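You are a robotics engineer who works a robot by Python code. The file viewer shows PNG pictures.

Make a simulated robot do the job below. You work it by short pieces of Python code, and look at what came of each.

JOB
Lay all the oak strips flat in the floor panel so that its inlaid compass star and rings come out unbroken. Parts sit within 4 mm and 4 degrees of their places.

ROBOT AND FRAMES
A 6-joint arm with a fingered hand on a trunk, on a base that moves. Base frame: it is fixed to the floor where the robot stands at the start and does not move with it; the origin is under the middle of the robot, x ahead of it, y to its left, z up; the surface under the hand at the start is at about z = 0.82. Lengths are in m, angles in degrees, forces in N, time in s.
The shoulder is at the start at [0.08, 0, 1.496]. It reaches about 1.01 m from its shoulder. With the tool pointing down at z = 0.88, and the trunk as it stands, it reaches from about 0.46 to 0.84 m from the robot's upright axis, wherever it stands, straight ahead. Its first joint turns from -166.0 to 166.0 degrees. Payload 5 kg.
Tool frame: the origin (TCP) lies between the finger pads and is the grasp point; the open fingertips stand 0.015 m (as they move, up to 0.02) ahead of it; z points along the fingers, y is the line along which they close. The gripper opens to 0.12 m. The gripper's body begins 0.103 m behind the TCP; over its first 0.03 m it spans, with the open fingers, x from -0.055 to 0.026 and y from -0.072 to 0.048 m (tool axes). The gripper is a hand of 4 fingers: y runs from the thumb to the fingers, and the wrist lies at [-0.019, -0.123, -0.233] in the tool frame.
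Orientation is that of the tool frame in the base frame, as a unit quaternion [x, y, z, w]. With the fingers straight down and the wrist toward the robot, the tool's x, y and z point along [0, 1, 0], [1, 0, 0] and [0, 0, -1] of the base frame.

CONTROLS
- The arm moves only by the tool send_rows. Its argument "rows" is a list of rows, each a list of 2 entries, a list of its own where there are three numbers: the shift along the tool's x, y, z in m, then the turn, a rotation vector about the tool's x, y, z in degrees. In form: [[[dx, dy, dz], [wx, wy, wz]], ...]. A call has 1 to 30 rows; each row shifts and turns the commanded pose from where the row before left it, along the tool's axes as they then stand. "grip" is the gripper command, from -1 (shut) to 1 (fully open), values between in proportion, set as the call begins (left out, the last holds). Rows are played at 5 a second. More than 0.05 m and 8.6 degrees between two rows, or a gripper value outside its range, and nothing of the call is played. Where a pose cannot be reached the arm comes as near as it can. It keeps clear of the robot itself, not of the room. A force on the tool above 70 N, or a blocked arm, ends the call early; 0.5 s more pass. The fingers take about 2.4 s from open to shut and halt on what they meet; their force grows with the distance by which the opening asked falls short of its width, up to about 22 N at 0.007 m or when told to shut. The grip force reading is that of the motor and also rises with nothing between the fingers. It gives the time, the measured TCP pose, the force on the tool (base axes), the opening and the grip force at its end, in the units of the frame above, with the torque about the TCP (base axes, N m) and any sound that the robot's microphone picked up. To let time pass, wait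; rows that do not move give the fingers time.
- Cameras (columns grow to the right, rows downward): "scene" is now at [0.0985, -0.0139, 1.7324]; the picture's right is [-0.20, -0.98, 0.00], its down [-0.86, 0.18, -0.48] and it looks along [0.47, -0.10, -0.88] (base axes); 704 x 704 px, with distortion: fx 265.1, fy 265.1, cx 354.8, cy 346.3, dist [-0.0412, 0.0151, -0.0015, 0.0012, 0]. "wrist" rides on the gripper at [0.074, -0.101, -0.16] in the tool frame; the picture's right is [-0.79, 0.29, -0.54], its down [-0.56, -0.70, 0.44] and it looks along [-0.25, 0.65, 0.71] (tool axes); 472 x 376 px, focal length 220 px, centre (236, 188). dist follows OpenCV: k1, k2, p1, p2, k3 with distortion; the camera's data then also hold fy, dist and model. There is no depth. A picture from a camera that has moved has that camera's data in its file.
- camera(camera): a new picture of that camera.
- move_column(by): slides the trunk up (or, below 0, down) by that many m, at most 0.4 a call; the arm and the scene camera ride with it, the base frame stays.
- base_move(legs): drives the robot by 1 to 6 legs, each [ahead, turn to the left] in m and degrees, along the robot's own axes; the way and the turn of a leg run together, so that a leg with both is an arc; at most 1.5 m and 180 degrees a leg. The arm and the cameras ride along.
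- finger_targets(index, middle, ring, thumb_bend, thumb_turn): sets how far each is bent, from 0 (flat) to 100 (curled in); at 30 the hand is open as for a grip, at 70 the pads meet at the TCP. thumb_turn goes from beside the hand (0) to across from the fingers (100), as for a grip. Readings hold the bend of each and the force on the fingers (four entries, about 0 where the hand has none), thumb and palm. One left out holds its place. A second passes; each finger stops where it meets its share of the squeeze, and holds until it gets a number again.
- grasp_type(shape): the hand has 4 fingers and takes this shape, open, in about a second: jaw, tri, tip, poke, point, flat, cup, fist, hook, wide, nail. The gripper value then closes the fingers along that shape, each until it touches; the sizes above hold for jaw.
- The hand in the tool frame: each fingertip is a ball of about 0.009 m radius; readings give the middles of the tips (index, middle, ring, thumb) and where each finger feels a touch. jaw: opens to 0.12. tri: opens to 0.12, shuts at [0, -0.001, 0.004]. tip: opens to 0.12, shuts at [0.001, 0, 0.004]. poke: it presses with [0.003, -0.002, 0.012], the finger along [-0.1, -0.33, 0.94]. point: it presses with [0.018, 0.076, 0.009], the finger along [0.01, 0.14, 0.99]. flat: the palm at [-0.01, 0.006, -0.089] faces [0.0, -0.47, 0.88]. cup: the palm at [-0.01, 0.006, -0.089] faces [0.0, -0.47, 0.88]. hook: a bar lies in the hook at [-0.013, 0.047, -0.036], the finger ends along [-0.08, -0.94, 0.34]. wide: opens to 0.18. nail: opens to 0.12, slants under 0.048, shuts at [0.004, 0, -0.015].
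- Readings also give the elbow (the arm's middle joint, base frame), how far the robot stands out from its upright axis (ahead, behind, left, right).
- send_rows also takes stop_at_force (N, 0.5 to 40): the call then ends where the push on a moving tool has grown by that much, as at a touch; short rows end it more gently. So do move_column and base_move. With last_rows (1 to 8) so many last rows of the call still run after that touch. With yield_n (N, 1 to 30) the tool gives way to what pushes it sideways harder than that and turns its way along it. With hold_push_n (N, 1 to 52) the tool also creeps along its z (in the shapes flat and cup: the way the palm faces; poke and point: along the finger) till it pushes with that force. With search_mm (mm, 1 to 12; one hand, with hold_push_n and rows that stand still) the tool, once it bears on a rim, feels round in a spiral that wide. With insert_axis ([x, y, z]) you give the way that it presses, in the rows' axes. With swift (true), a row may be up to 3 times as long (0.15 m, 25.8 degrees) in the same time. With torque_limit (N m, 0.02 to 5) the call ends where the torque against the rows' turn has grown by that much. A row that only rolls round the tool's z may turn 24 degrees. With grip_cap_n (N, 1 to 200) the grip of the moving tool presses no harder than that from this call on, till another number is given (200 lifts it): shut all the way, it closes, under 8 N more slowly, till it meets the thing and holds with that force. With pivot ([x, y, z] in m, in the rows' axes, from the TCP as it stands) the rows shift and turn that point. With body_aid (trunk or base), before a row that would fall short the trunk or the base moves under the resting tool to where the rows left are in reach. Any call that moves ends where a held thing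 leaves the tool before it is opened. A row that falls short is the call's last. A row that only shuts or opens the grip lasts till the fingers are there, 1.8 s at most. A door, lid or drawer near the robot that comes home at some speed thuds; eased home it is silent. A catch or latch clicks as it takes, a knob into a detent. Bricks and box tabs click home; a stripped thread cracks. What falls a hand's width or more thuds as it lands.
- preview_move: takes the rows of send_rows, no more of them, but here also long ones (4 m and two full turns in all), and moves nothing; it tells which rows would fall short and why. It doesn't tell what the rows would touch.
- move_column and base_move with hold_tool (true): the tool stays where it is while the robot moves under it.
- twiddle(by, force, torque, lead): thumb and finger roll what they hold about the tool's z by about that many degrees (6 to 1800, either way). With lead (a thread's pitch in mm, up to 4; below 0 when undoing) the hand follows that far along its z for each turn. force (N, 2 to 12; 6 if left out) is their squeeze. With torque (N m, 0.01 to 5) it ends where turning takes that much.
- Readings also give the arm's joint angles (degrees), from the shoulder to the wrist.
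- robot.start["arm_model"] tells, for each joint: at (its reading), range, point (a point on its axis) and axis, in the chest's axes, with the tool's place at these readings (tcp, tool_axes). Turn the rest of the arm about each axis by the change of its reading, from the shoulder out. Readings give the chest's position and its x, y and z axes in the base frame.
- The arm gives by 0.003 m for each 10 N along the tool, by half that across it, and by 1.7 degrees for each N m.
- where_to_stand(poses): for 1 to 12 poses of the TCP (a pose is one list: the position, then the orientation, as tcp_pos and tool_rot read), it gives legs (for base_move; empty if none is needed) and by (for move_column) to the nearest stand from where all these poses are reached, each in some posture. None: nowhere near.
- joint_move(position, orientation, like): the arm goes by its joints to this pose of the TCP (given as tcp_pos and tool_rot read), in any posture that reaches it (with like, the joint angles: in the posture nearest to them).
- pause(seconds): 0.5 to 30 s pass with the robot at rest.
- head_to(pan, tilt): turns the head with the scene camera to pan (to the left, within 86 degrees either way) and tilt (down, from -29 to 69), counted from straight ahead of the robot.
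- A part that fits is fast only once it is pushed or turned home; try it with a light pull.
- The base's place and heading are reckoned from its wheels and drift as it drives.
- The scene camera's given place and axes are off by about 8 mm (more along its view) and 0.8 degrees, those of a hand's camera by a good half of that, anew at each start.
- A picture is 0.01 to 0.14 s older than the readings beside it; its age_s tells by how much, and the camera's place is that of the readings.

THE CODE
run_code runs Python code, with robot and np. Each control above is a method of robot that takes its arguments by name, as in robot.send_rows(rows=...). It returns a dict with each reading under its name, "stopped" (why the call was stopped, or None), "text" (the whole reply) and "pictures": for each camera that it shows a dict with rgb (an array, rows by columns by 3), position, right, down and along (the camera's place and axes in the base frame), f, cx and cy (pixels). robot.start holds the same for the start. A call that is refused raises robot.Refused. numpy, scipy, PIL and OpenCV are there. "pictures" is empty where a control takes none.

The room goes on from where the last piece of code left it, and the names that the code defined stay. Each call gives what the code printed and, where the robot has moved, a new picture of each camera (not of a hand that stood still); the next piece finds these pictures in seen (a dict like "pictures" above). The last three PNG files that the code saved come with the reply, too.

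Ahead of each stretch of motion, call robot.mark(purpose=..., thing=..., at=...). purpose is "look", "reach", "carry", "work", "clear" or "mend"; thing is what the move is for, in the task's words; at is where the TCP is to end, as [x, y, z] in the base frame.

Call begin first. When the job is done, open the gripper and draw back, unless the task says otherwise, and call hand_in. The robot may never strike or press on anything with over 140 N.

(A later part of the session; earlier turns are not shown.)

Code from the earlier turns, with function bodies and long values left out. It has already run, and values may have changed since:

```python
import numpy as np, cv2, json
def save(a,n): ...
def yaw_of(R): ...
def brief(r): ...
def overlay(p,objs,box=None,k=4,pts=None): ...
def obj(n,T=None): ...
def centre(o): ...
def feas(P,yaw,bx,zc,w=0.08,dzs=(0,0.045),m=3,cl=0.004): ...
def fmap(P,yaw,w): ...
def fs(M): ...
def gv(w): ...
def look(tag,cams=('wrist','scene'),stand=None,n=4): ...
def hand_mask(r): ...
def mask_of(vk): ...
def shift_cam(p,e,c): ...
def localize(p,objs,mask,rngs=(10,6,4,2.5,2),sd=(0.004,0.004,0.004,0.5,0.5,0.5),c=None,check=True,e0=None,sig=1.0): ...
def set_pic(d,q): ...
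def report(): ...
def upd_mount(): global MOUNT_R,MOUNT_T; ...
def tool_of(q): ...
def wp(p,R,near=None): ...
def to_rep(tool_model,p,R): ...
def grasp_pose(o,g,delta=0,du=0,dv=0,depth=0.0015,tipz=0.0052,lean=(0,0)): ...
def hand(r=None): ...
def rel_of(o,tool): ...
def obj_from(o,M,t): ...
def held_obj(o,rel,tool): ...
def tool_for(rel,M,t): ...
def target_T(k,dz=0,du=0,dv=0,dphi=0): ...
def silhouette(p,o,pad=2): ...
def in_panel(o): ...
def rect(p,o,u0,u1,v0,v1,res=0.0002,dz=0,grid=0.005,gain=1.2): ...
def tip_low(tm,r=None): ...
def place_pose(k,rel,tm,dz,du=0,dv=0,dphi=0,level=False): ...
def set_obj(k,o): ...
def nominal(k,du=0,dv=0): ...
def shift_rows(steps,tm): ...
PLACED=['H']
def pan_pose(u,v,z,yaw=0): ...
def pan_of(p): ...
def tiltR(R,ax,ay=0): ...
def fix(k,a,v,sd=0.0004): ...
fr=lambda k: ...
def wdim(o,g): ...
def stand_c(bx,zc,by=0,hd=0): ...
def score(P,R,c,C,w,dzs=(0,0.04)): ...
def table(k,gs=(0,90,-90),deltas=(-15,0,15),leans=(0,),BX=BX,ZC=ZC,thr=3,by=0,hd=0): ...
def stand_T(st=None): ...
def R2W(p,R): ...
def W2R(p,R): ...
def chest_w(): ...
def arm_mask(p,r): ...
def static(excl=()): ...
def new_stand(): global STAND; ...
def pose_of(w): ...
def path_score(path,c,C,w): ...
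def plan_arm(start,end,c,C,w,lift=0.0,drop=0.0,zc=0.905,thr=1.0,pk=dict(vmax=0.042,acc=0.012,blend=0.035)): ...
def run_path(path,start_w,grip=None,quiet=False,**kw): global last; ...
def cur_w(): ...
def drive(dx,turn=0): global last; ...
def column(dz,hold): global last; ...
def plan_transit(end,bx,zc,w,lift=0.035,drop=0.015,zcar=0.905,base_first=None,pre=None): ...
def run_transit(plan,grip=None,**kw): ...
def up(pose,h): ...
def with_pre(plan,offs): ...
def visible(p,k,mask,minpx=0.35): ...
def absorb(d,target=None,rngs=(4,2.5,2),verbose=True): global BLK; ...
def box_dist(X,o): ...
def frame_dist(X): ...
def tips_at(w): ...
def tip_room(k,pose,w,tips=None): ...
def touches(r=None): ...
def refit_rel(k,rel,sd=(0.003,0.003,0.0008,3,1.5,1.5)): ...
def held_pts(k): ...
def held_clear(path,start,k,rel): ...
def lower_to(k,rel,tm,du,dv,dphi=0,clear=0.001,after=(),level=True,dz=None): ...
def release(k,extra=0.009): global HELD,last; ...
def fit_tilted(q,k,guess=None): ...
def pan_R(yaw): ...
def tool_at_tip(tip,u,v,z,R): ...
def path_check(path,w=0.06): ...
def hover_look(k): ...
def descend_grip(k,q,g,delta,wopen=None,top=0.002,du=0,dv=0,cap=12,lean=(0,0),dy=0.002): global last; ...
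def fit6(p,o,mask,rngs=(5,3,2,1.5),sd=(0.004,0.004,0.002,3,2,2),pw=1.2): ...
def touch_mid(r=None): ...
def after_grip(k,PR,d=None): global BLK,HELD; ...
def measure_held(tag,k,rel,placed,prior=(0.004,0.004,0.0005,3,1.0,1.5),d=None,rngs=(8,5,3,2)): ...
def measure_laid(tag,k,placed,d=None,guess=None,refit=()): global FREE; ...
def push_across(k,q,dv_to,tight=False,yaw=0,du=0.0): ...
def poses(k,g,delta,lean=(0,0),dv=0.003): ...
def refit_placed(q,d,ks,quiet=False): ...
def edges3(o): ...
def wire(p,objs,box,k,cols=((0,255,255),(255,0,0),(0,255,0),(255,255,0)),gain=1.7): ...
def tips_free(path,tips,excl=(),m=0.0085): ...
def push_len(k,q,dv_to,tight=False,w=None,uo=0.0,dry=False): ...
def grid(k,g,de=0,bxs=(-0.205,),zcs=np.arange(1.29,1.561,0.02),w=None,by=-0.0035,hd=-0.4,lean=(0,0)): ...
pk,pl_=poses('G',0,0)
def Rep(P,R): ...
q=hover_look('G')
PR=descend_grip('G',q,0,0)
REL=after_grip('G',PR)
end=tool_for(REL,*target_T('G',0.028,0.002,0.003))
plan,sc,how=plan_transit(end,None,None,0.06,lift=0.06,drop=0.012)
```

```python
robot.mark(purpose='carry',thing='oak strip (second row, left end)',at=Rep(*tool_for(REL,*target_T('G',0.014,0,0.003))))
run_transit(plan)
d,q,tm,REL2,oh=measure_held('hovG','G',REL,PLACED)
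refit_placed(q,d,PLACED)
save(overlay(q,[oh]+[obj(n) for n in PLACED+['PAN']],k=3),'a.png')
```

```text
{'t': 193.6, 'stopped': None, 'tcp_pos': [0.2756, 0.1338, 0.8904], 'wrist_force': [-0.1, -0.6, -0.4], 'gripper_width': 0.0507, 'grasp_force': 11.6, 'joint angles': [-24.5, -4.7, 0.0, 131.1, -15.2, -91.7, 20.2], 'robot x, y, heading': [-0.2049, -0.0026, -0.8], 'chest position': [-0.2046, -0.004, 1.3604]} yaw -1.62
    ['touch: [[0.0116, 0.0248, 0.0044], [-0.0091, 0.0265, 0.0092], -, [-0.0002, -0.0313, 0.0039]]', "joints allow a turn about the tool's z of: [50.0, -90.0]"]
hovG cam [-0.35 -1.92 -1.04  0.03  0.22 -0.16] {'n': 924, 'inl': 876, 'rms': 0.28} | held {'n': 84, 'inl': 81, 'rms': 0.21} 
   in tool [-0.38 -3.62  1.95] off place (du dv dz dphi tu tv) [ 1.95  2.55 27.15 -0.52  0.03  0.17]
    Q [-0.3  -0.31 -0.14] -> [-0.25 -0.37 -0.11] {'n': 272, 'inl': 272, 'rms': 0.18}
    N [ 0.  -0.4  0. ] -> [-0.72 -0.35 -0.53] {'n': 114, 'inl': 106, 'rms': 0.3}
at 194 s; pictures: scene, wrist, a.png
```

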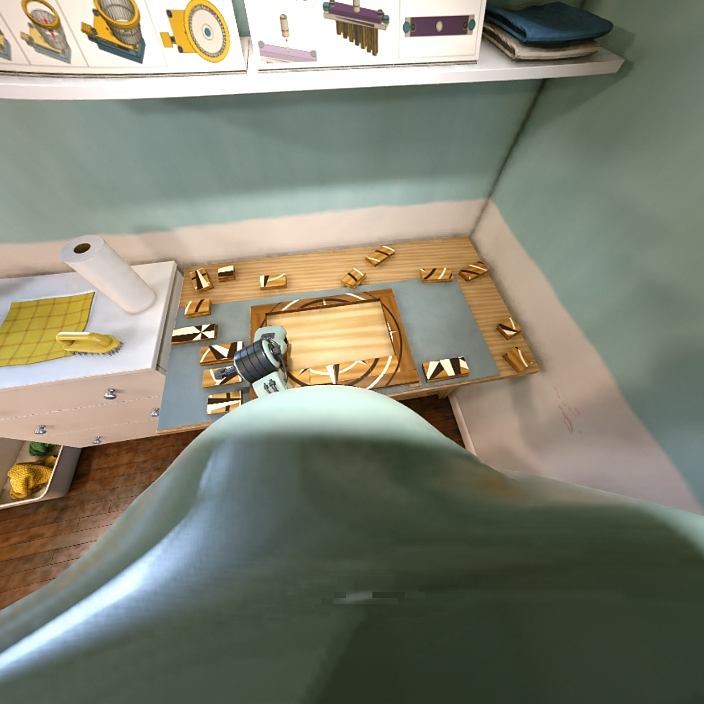

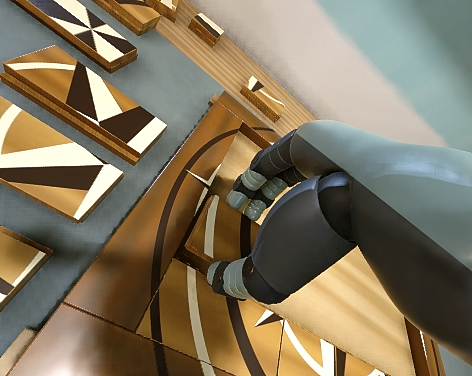

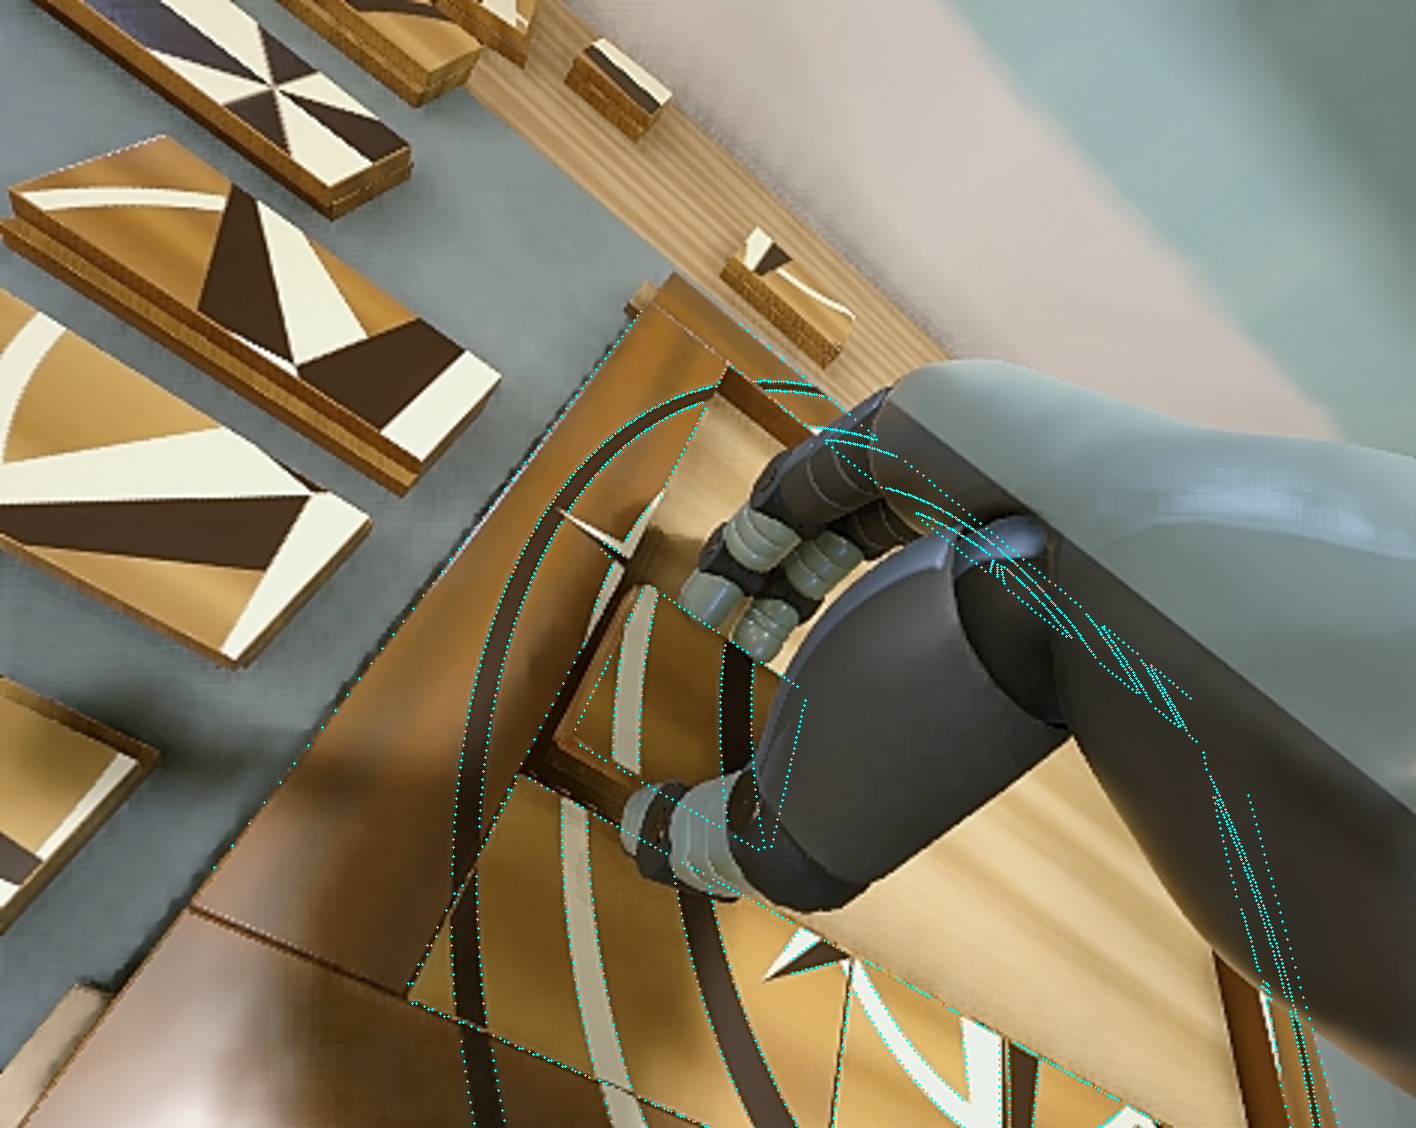

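```python
lower_to('G',REL2,tm,0.0018,0.0024,after=[(-0.0012,0,0),(-0.001,0,0)],level=False)
d,q,tm,REL2,oh=measure_held('lowG','G',REL2,PLACED)
```

```text
{'t': 195.3, 'stopped': None, 'tcp_pos': [0.2757, 0.1322, 0.8757], 'wrist_force': [-0.4, 0.6, -0.6], 'gripper_width': 0.0499, 'grasp_force': 11.9, 'joint angles': [-24.6, -5.9, 0.0, 129.6, -15.3, -89.1, 21.0], 'robot x, y, heading': [-0.2049, -0.0026, -0.8], 'chest position': [-0.2047, -0.004, 1.3604]} yaw -1.62
    ['touch: [[0.0106, 0.025, 0.0049], [-0.0097, 0.0279, 0.0089], -, [0.0003, -0.031, 0.0047]]', "joints allow a turn about the tool's z of: [50.0, -90.0]"]
aim dz 14.0 touch: [[0.0106, 0.025, 0.0049], [-0.0097, 0.0279, 0.0089], -, [0.0003, -0.031, 0.0047]] [5.7, 6.1, 0.1, 0.0, 11.5, 0.0]
lowG cam [ 0.12 -2.91 -0.87 -0.03  0.07 -0.2 ] {'n': 882, 'inl': 849, 'rms': 0.26} | held {'n': 93, 'inl': 90, 'rms': 0.3} 
   in tool [-0.46 -3.3   1.91] off place (du dv dz dphi tu tv) [ 1.77  1.86 13.1   0.38 -0.04 -0.22]
at 195 s; pictures: scene, wrist
```

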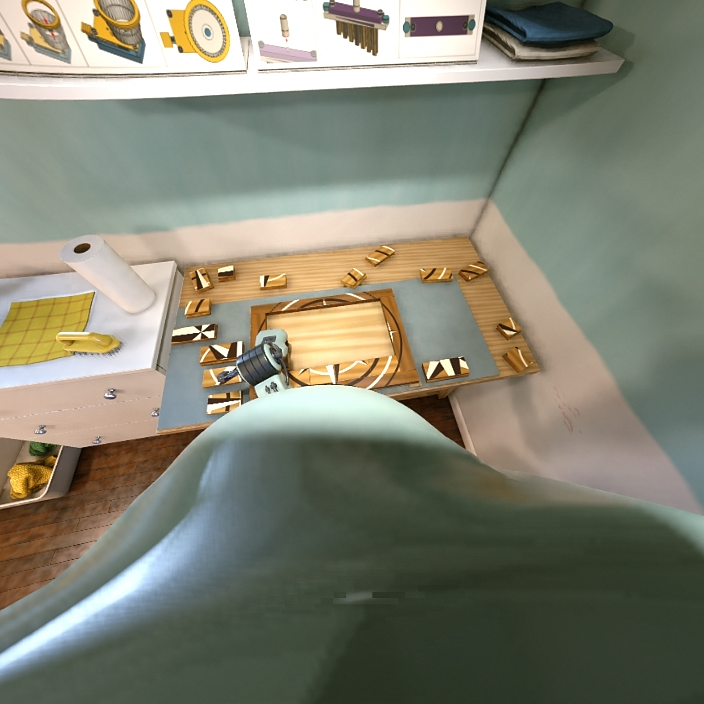

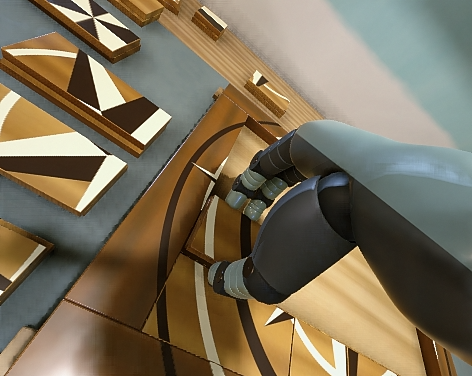

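```python
last=robot.send_rows(rows=shift_rows([(-0.001,0.0004,0),(-0.001,0,0),(-0.0006,0,0)],tm),stop_at_force=2.5); brief(last)
d,q,tm,REL2,oh=measure_held('lowG','G',REL2,PLACED)
g=in_panel(oh)
if g[0]<0.4 and g[1]>1.5: q=release('G')
```

```text
{'t': 196.8, 'stopped': "stopped in row 3: the force on the tool changed by as much as was asked; the commanded pose now lies on the row's line, as far along as the tool got", 'tcp_pos': [0.2758, 0.1356, 0.8765], 'wrist_force': [0.2, -0.8, -0.3], 'gripper_width': 0.0499, 'grasp_force': 12.3, 'joint angles': [-25.1, -5.6, 0.0, 129.4, -15.7, -89.2, 21.2], 'robot x, y, heading': [-0.2049, -0.0026, -0.8], 'chest position': [-0.2048, -0.0043, 1.3604]} yaw -1.46
    ['touch: [[0.0106, 0.0251, 0.005], [-0.0107, 0.0277, 0.0087], -, [-0.0009, -0.03, 0.0041]]', "joints allow a turn about the tool's z of: [50.0, -90.0]", "stopped in row 3: the force on the tool changed by as much as was asked; the commanded pose now lies on the row's line, as far along as the tool got"]
lowG cam [-0.31 -0.64 -0.41  0.08  0.28 -0.12] {'n': 866, 'inl': 838, 'rms': 0.27} | held {'n': 89, 'inl': 85, 'rms': 0.3} 
   in tool [-0.58 -3.24  1.87] off place (du dv dz dphi tu tv) [-0.58  2.61 13.65  0.33 -0.01 -0.65]
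w 0.0617 F 0.0 [0.0, 0.0, 0.0, 0.0, 0.0, 0.0] tips [[0.0109, 0.039, 0.0055], [-0.0122, 0.04, 0.0049], [-0.0326, -0.0085, -0.0674], [0.0, -0.0417, 0.0028]] force [0.4, 0.6, 0.4]
no touch
laidG60 G flat [-0.5   1.76 -0.19] {'n': 123, 'inl': 121, 'rms': 0.18} | free [-0.47  1.84 -0.07 -0.31 -0.33 -0.22] {'n': 124, 'inl': 122, 'rms': 0.19}
   cam [-0.35 -0.7  -0.37  0.09  0.28 -0.12] {'n': 878, 'inl': 830, 'rms': 0.27}
at 198 s; pictures: scene, wrist, a.png
```

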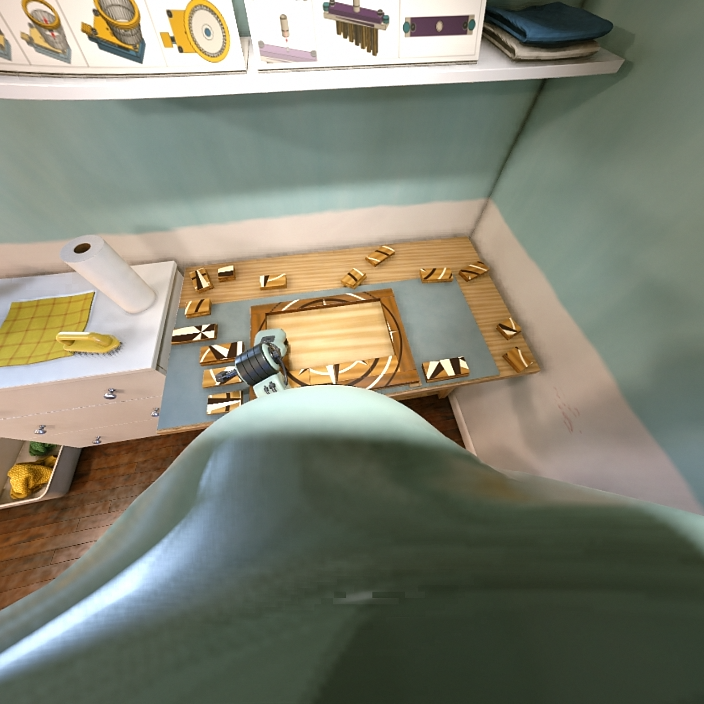

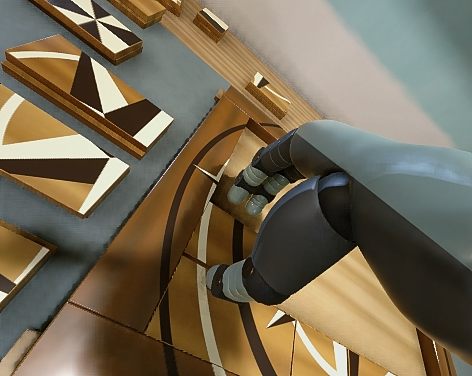

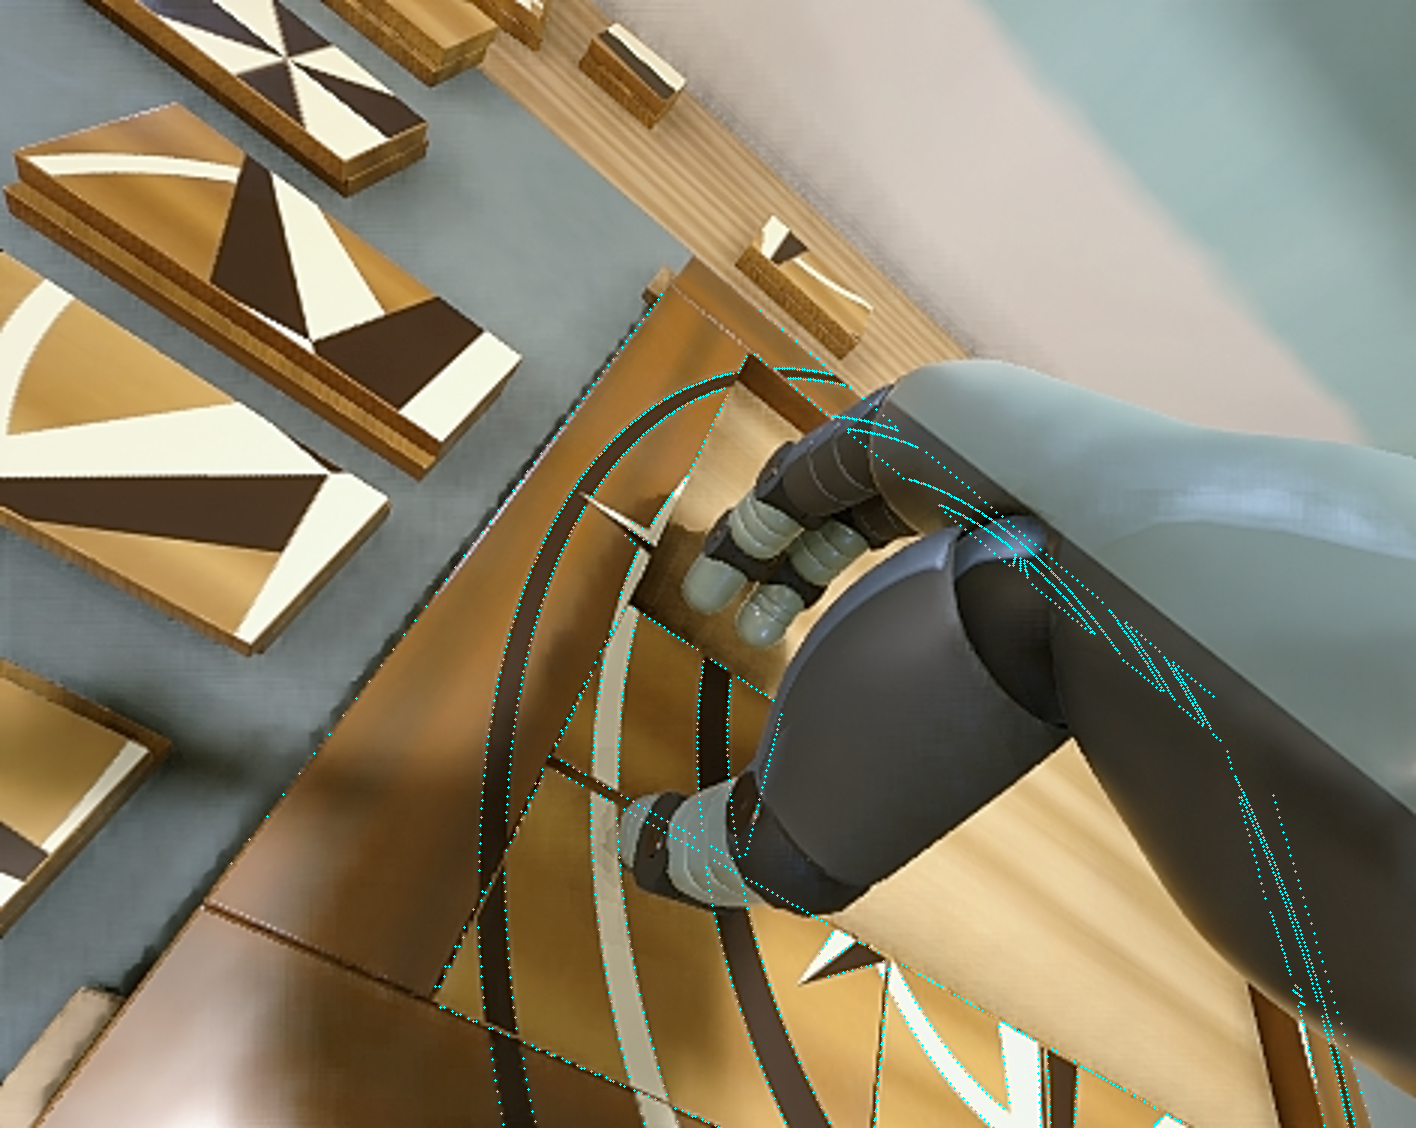

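```python
q=push_across('G',q,-0.0014,tight=True)
```

```text
{'t': 200.6, 'stopped': None, 'tcp_pos': [0.2653, 0.1357, 0.875], 'wrist_force': [1.9, -0.4, 1.1], 'gripper_width': 0.0627, 'grasp_force': 0.0, 'joint angles': [-22.9, -1.9, 0.0, 127.9, -11.3, -98.6, 18.9], 'robot x, y, heading': [-0.2049, -0.0026, -0.8], 'chest position': [-0.2045, -0.0041, 1.3604]} yaw -0.89
    ['touch: [[0.0111, 0.0341, 0.009], [-0.0111, 0.0346, 0.0079], -, -]', "joints allow a turn about the tool's z of: [40.0, -80.0]"]
touch: [[0.0111, 0.0341, 0.009], [-0.0111, 0.0346, 0.0079], -, -] [1.1, 0.9, 0.1, 0.0, 0.1, 0.0]
pushG G flat [ 0.3  -1.67 -0.01] {'n': 114, 'inl': 114, 'rms': 0.18} | free [ 0.03 -1.72  0.54  0.33  0.71  0.68] {'n': 114, 'inl': 113, 'rms': 0.15}
   cam [-1.18 -2.17 -0.23  0.01  0.1  -0.04] {'n': 1025, 'inl': 978, 'rms': 0.31}
arm error [ 0.6 -0.   0.7]
at 201 s; pictures: scene, wrist, a.png
```

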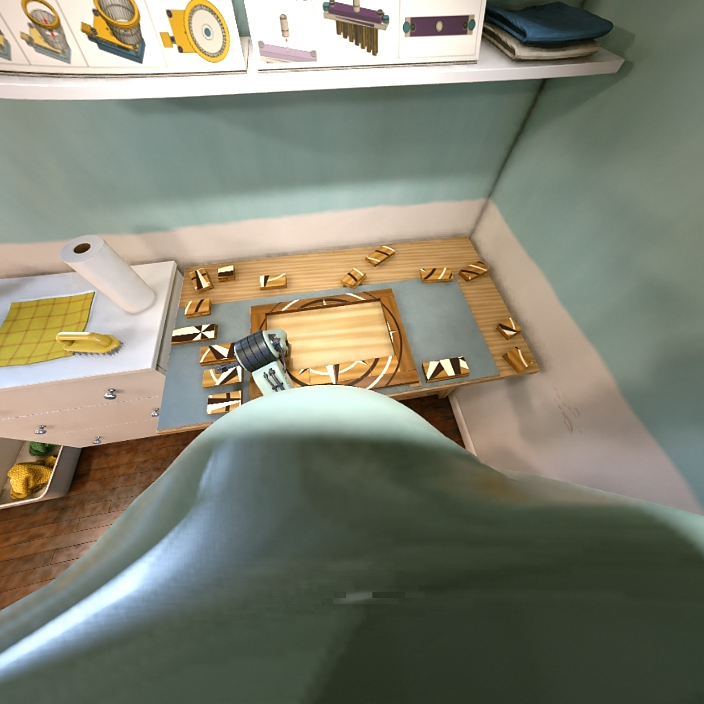

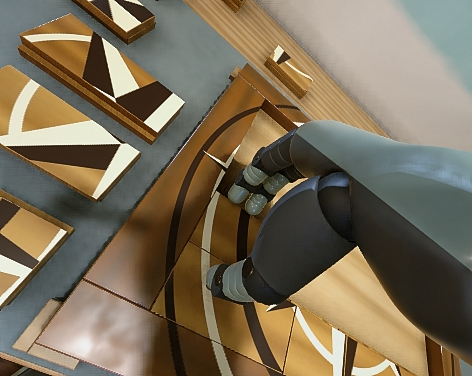

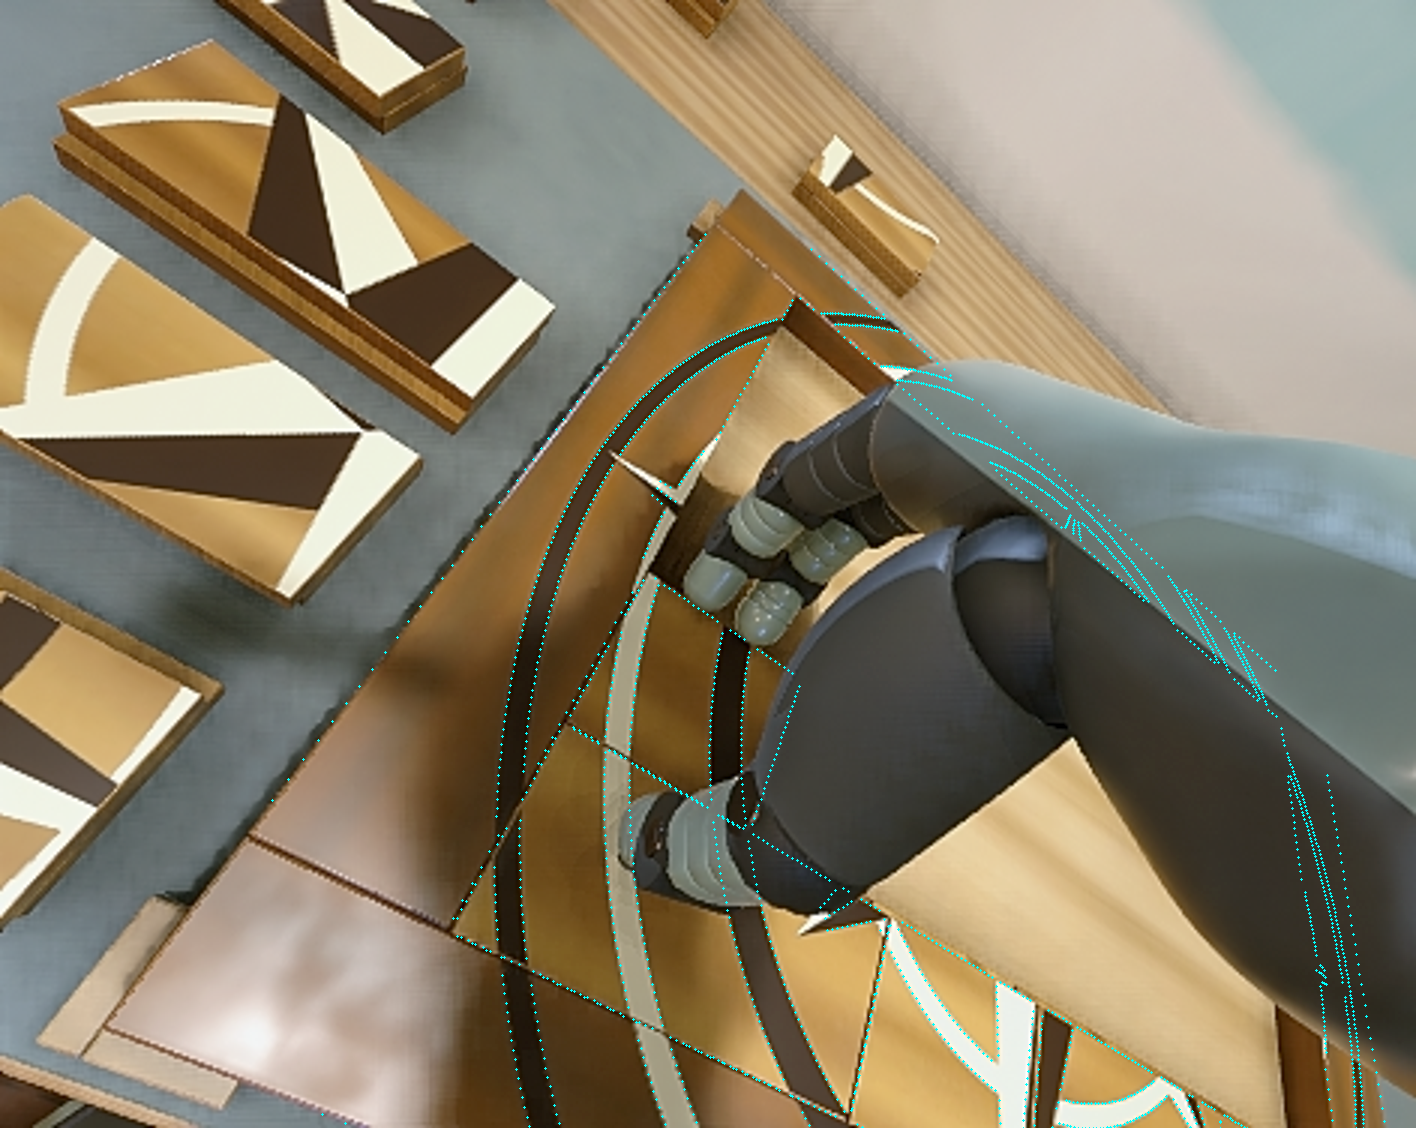

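```python
pk,pl_=poses('F',0,0)
plan,sc,how=plan_transit(up(pk,0.035),None,None,0.07,lift=0.025,drop=0.0); print(sc,how,len(plan[0][1]))
robot.mark(purpose='reach',thing='oak strip (second row, second from left)',at=Rep(*pk))
run_transit(with_pre(plan,[(0.003,0,0.001)]),grip=gv(0.067))
q=hover_look('F'); hand()
pk,pl_=poses('F',0,0)
for dy in(0,0.001,0.002): print(dy,tip_room('F',(pk[0]+pk[1][:,1]*dy,pk[1]),0.067,np.array(last['fingertips'])[[0,1,3]]))
```

```text
12.510014307094764 (0, 0, 0.5) 8
{'t': 202.9, 'stopped': None, 'tcp_pos': [0.266, 0.3005, 0.8874], 'wrist_force': [0.0, 0.3, 0.0], 'gripper_width': 0.066, 'grasp_force': 0.0, 'joint angles': [-47.8, 7.5, 0.0, 116.7, -27.2, -97.3, 39.0], 'robot x, y, heading': [-0.2049, -0.0026, -0.8], 'chest position': [-0.2047, -0.0041, 1.3604]} yaw -1.78
    ["joints allow a turn about the tool's z of: [30.0, -120.0]"]
cam [-2.2 -2.3 -0.1] {'F': (188, 0.19, [0.0, 0.0, -0.0]), 'E': (189, 0.24, [0.0, 0.1, -0.0]), 'C': (193, 0.2, [-0.0, 0.1, 0.0]), 'A': (269, 0.19, [-0.1, -0.0, 0.0]), 'D': (309, 0.18, [-0.0, -0.0, -0.0]), 'B': (117, 0.24, [0.0, -0.0, 0.0]), 'I': (223, 0.24, [0.0, -0.0, -0.0]), 'PAN': (76, 0.18, '')}
('F',) x=0.2654 y=0.3081 phi=-1.2502 u0=-0.1316 u1=-0.0165 v0=-0.0852 v1=-0.0291 dz=-0.0001 tu=0.0009 tv=-0.0008
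w 0.066 F 0.0 [0.0, 0.1, 0.0, 0.1, 0.0, 0.0] tips [[0.011, 0.0422, 0.0053], [-0.0109, 0.0434, 0.0052], [-0.0332, -0.0084, -0.0655], [0.0005, -0.0438, 0.003]] force [0.0, 0.3, 0.0]
0 {'F': [0.9, 1.9, 5.7], 'E': [1.5, 0.5, 86.2], 'I': [84.4, 85.6, 1.6]}
0.001 {'F': [1.7, 2.8, 4.7], 'E': [0.6, -0.3, 85.2], 'I': [85.4, 86.6, 2.3]}
0.002 {'F': [2.6, 3.7, 3.7], 'E': [-0.2, -1.0, 84.2], 'I': [86.4, 87.6, 3.1]}
at 203 s; pictures: scene, wrist, a.png
```

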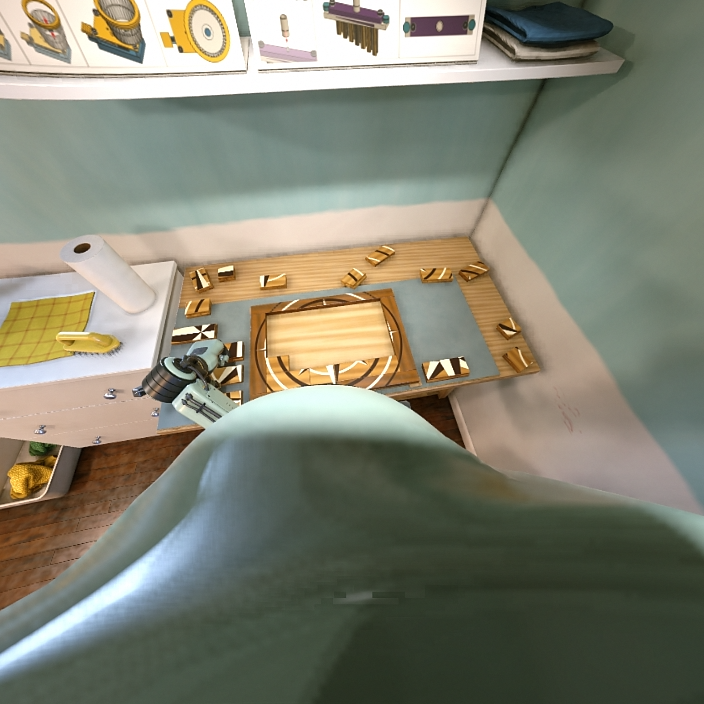

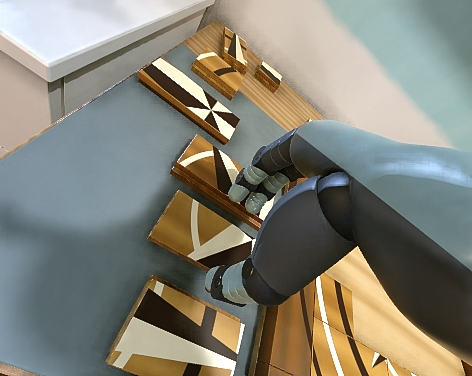

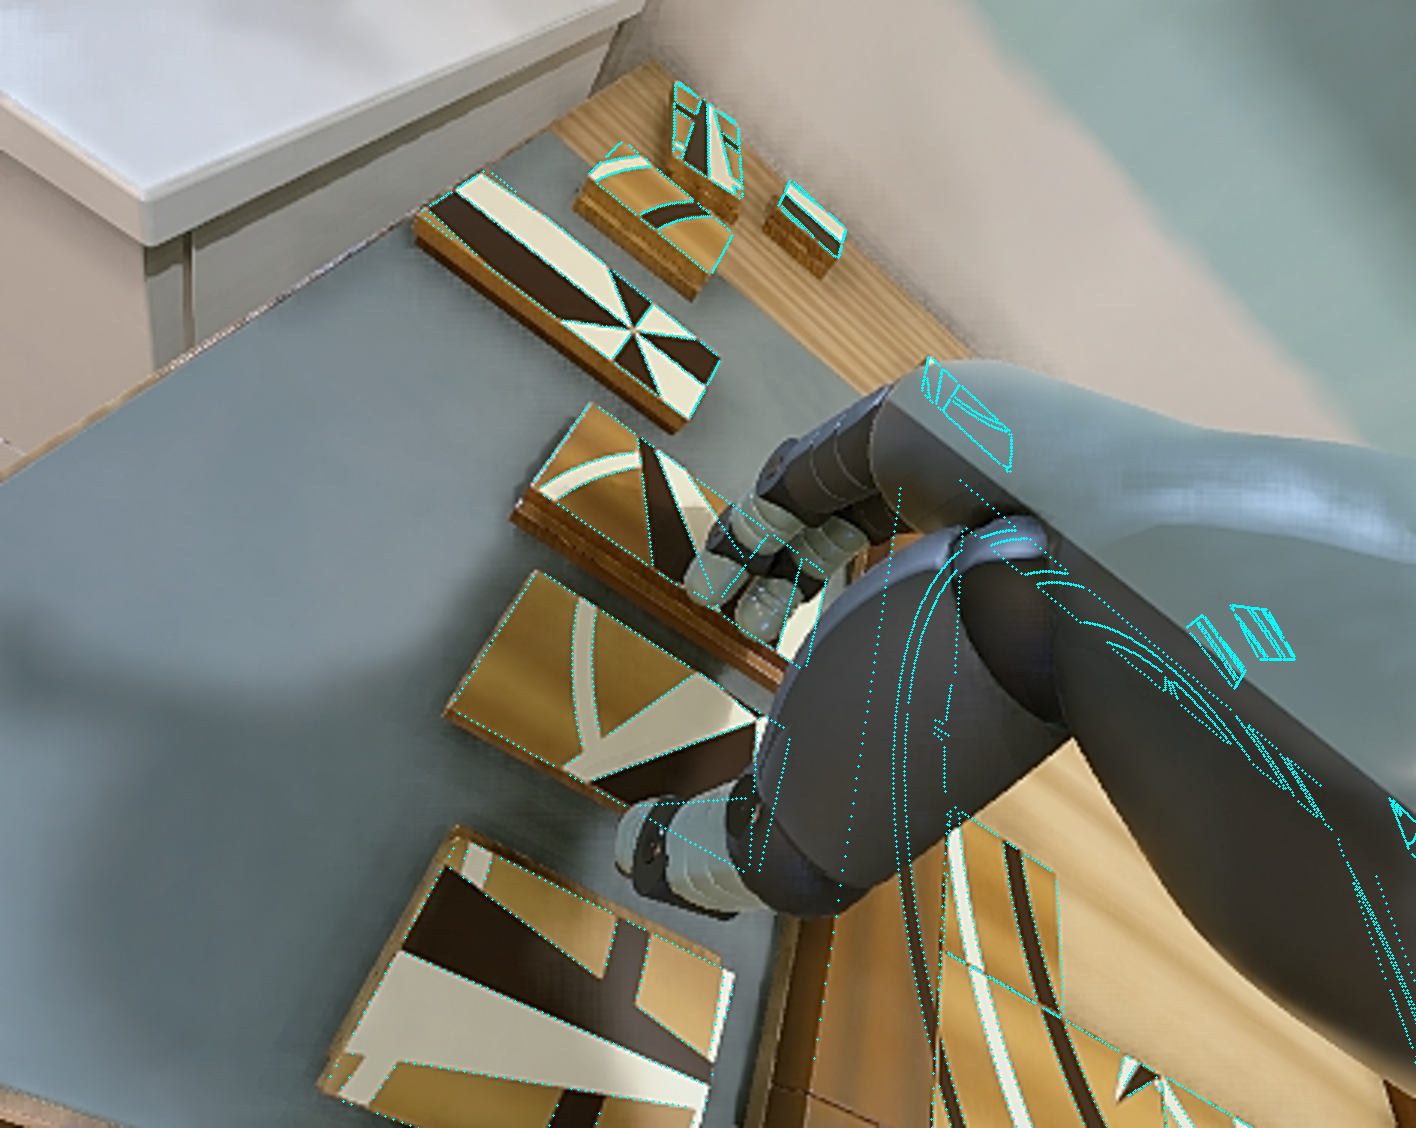

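```python
PR=descend_grip('F',q,0,0,dy=0.0003,top=0.0024); REL=after_grip('F',PR)
end=tool_for(REL,*target_T('F',0.028,0.002,0.003))
plan,sc,how=plan_transit(end,None,None,0.06,lift=0.052,drop=0.008); print(sc,how,len(plan[0][1]),held_clear(plan[0][1],plan[0][2],'F',REL))
```

```text
w 0.0512 F 12.3 [5.1, 6.5, 0.0, 0.1, 10.9, 0.0] tips [[0.0107, 0.0346, 0.0049], [-0.0108, 0.0352, 0.0054], [-0.0329, -0.0083, -0.0719], [0.0008, -0.0363, 0.0039]] force [0.3, 0.8, 0.4]
touch: [[0.0111, 0.0281, 0.0052], [-0.0094, 0.0306, 0.0108], -, [-0.0003, -0.0284, 0.0029]]
arm error [-0.5  1.5  0.2] {'n': 972, 'inl': 954, 'rms': 0.2} | strip moved [-1.  -0.3 -0. ] 0.1 [ 0.2 -0. ] {'n': 127, 'inl': 125, 'rms': 0.22} in tool [-1.85 -0.84  2.63]
11.27298046870024 (0, 0, 0.5) 11 [18. 18. 24. 22. 22. 21. 20. 19. 18. 15. 10.]
at 206 s; pictures: scene, wrist, a.png
```

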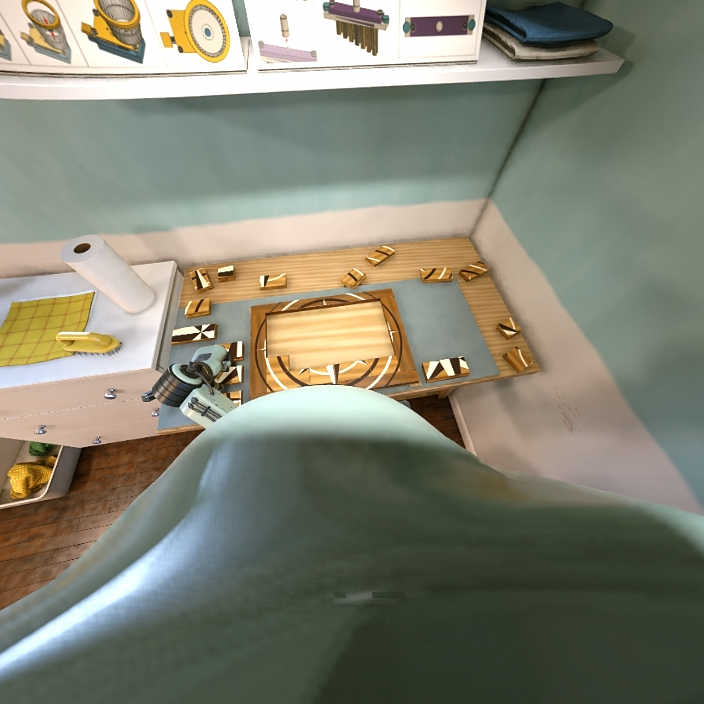

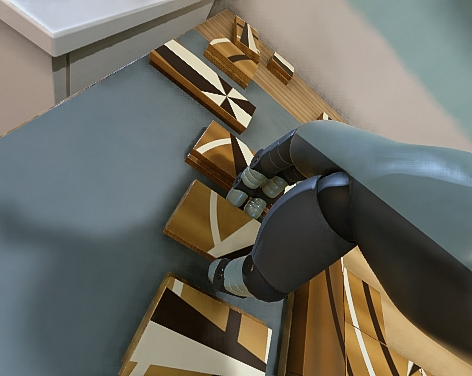

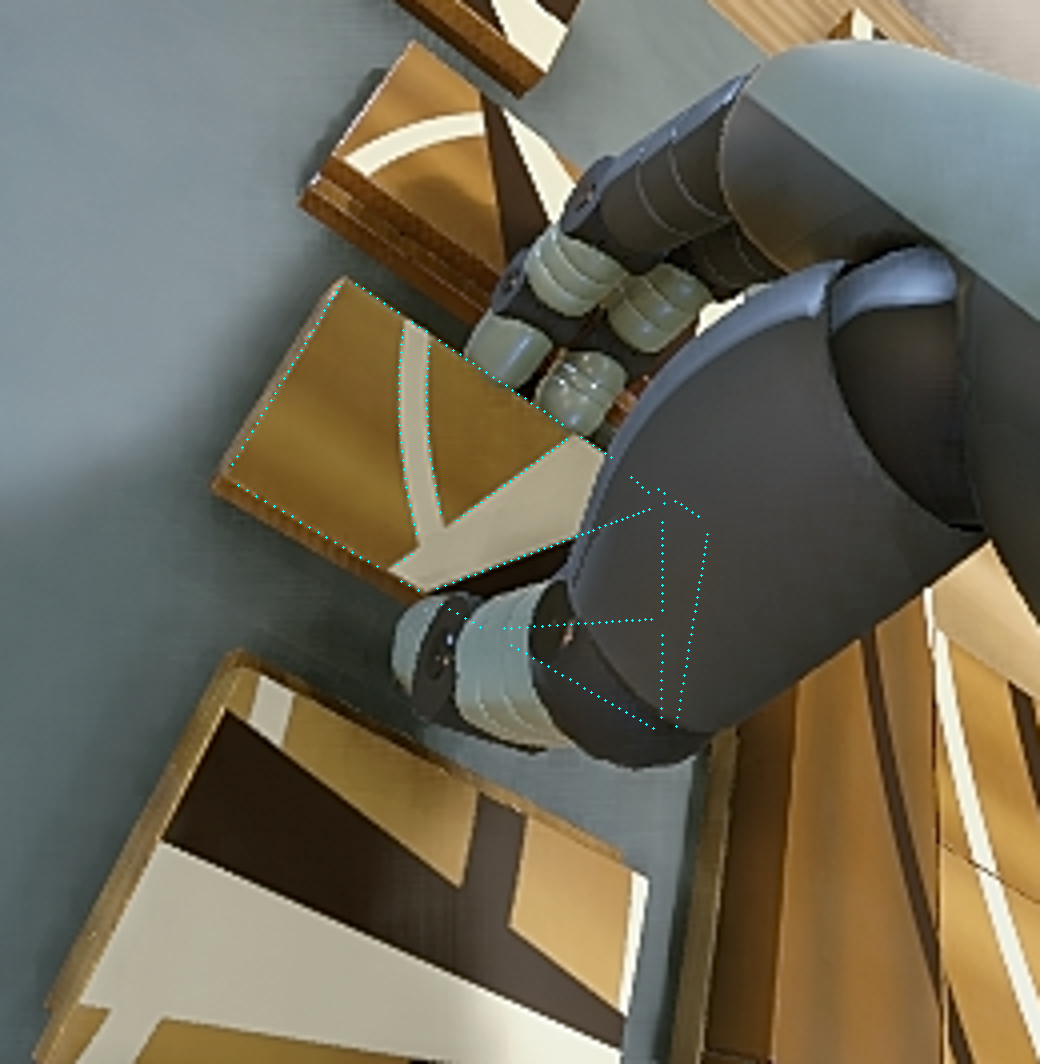

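```python
def carry(k,plan,name):
    global d,q,tm,REL2,oh
    robot.mark(purpose='carry',thing=name,at=Rep(*tool_for(REL,*target_T(k,0.014,0,0.002))))
    run_transit(plan)
    d,q,tm,REL2,oh=measure_held('hov'+k,k,REL,PLACED)
    refit_placed(q,d,PLACED)
    save(overlay(q,[oh]+[obj(n) for n in PLACED+['PAN']],k=3),'a.png')
carry('F',plan,'oak strip (second row, second from left)')
```

```text
{'t': 208.9, 'stopped': None, 'tcp_pos': [0.2714, 0.0388, 0.8899], 'wrist_force': [0.3, 0.2, -1.1], 'gripper_width': 0.0508, 'grasp_force': 12.1, 'joint angles': [-6.3, -8.4, 0.0, 134.9, -4.2, -89.9, 5.6], 'robot x, y, heading': [-0.2049, -0.0026, -0.8], 'chest position': [-0.2046, -0.004, 1.3604]} yaw -1.21
    ['touch: [[0.0114, 0.0281, 0.0049], [-0.0074, 0.0303, 0.0105], -, [-0.0005, -0.0288, 0.0046]]', "joints allow a turn about the tool's z of: [60.0, -70.0]"]
hovF cam [-2.02 -1.84 -0.18 -0.01  0.02 -0.11] {'n': 1602, 'inl': 1495, 'rms': 0.3} | held {'n': 125, 'inl': 125, 'rms': 0.18} 
   in tool [-1.82 -0.77  2.53] off place (du dv dz dphi tu tv) [ 4.89  2.35 25.8   0.29  0.26  0.12]
    H [ 1.32 -0.47 -0.18] -> [ 1.07 -0.7   0.05] {'n': 177, 'inl': 171, 'rms': 0.22}
    Q [-0.25 -0.37 -0.11] -> [-0.24 -0.44  0.  ] {'n': 330, 'inl': 322, 'rms': 0.32}
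    N [-0.72 -0.35 -0.53] -> [-0.45 -0.48 -0.38] {'n': 148, 'inl': 148, 'rms': 0.16}
    G [ 0.3  -1.67 -0.01] -> [ 0.27 -1.56  0.07] {'n': 202, 'inl': 202, 'rms': 0.3}
at 209 s; pictures: scene, wrist, a.png
```

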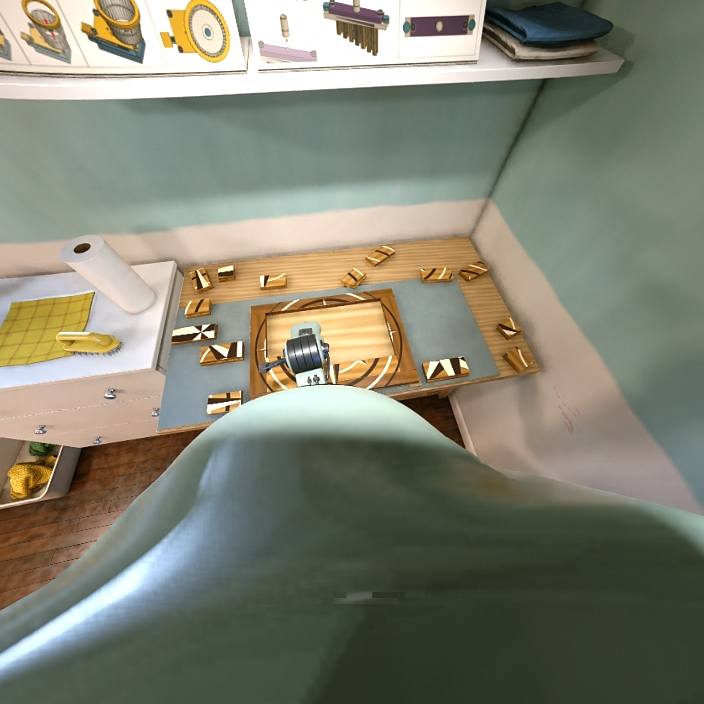

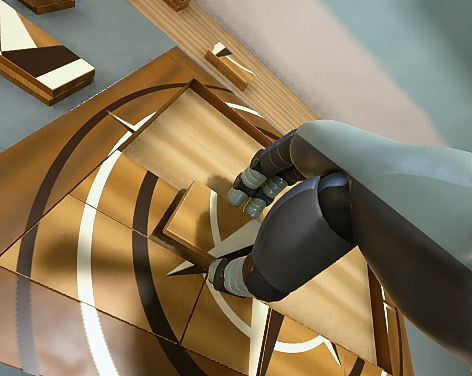

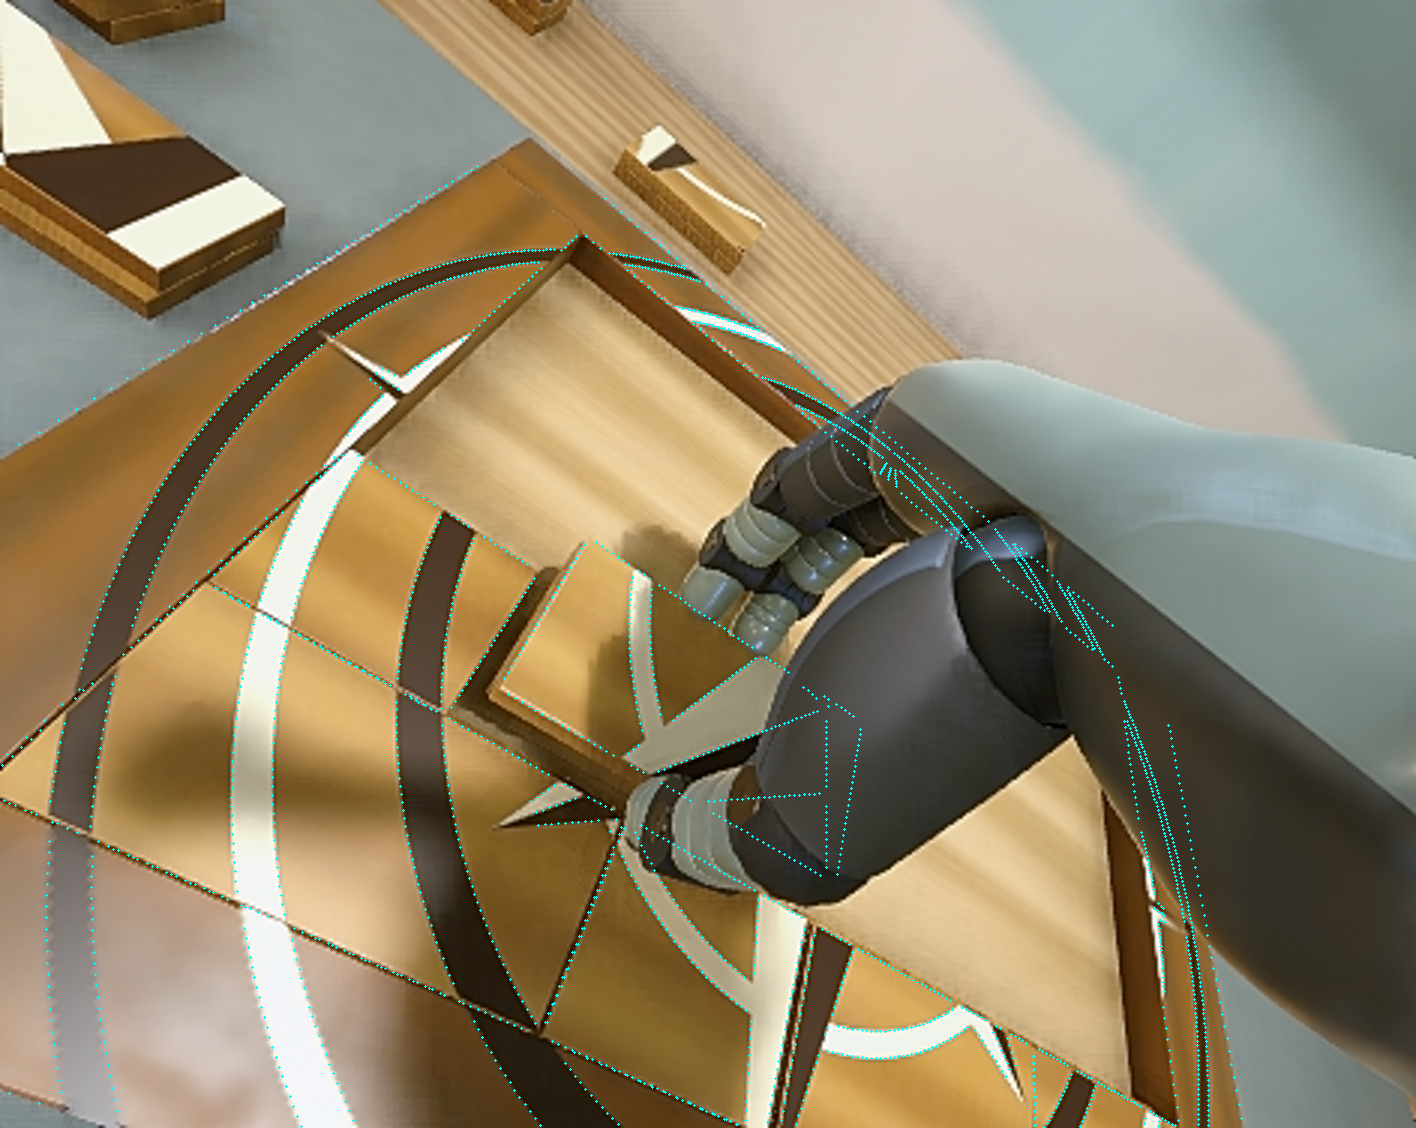

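```python
lower_to('F',REL2,tm,0.002,0.0024,after=[(-0.0015,0,0),(-0.0012,0,0),(-0.001,0,0),(-0.001,0,0),(-0.0008,0,0)],level=False)
d,q,tm,REL2,oh=measure_held('lowF','F',REL2,PLACED); refit_placed(q,d,['G'])
g=in_panel(oh)
if g[0]<-0.6 and g[1]>1.5 and g[2]<15.5: q=release('F')
```

```text
{'t': 211.6, 'stopped': "stopped in row 10: the force on the tool changed by as much as was asked; the commanded pose now lies on the row's line, as far along as the tool got", 'tcp_pos': [0.2715, 0.0462, 0.8785], 'wrist_force': [-0.4, -0.4, -0.5], 'gripper_width': 0.051, 'grasp_force': 11.5, 'joint angles': [-8.0, -9.2, 0.0, 133.3, -5.5, -87.7, 7.6], 'robot x, y, heading': [-0.2049, -0.0026, -0.8], 'chest position': [-0.2048, -0.0044, 1.3604]} yaw -1.94
    ['touch: [[0.0108, 0.0269, 0.0053], [-0.0091, 0.0302, 0.0096], -, [-0.0016, -0.028, 0.003]]', "joints allow a turn about the tool's z of: [60.0, -80.0]", "stopped in row 10: the force on the tool changed by as much as was asked; the commanded pose now lies on the row's line, as far along as the tool got"]
aim dz 13.3 touch: [[0.0108, 0.0269, 0.0053], [-0.0091, 0.0302, 0.0096], -, [-0.0016, -0.028, 0.003]] [5.1, 6.2, 0.0, 0.0, 11.0, 0.0]
lowF cam [-1.31 -1.94  0.49 -0.02  0.01 -0.03] {'n': 1513, 'inl': 1365, 'rms': 0.32} | held {'n': 126, 'inl': 126, 'rms': 0.14} 
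   in tool [-2.19 -0.73  2.42] off place (du dv dz dphi tu tv) [-1.    2.58 14.04  0.18  0.31 -0.07]
    G [ 0.27 -1.56  0.07] -> [-0.22 -1.51  0.12] {'n': 175, 'inl': 173, 'rms': 0.31}
w 0.0629 F 0.0 [0.0, 0.1, 0.0, 0.1, 0.0, 0.0] tips [[0.0112, 0.0401, 0.0051], [-0.0111, 0.0415, 0.0046], [-0.0333, -0.008, -0.0668], [0.0001, -0.0414, 0.0039]] force [0.5, -0.6, -0.3]
no touch
laidF66 F flat [-0.97  2.51  0.46] {'n': 168, 'inl': 168, 'rms': 0.13} | free [-0.84  2.73 -0.47  0.45 -0.    0.02] {'n': 168, 'inl': 168, 'rms': 0.11}
   cam [-1.15 -1.8   0.56 -0.02  0.04 -0.03] {'n': 1525, 'inl': 1408, 'rms': 0.31}
at 213 s; pictures: scene, wrist, a.png
```

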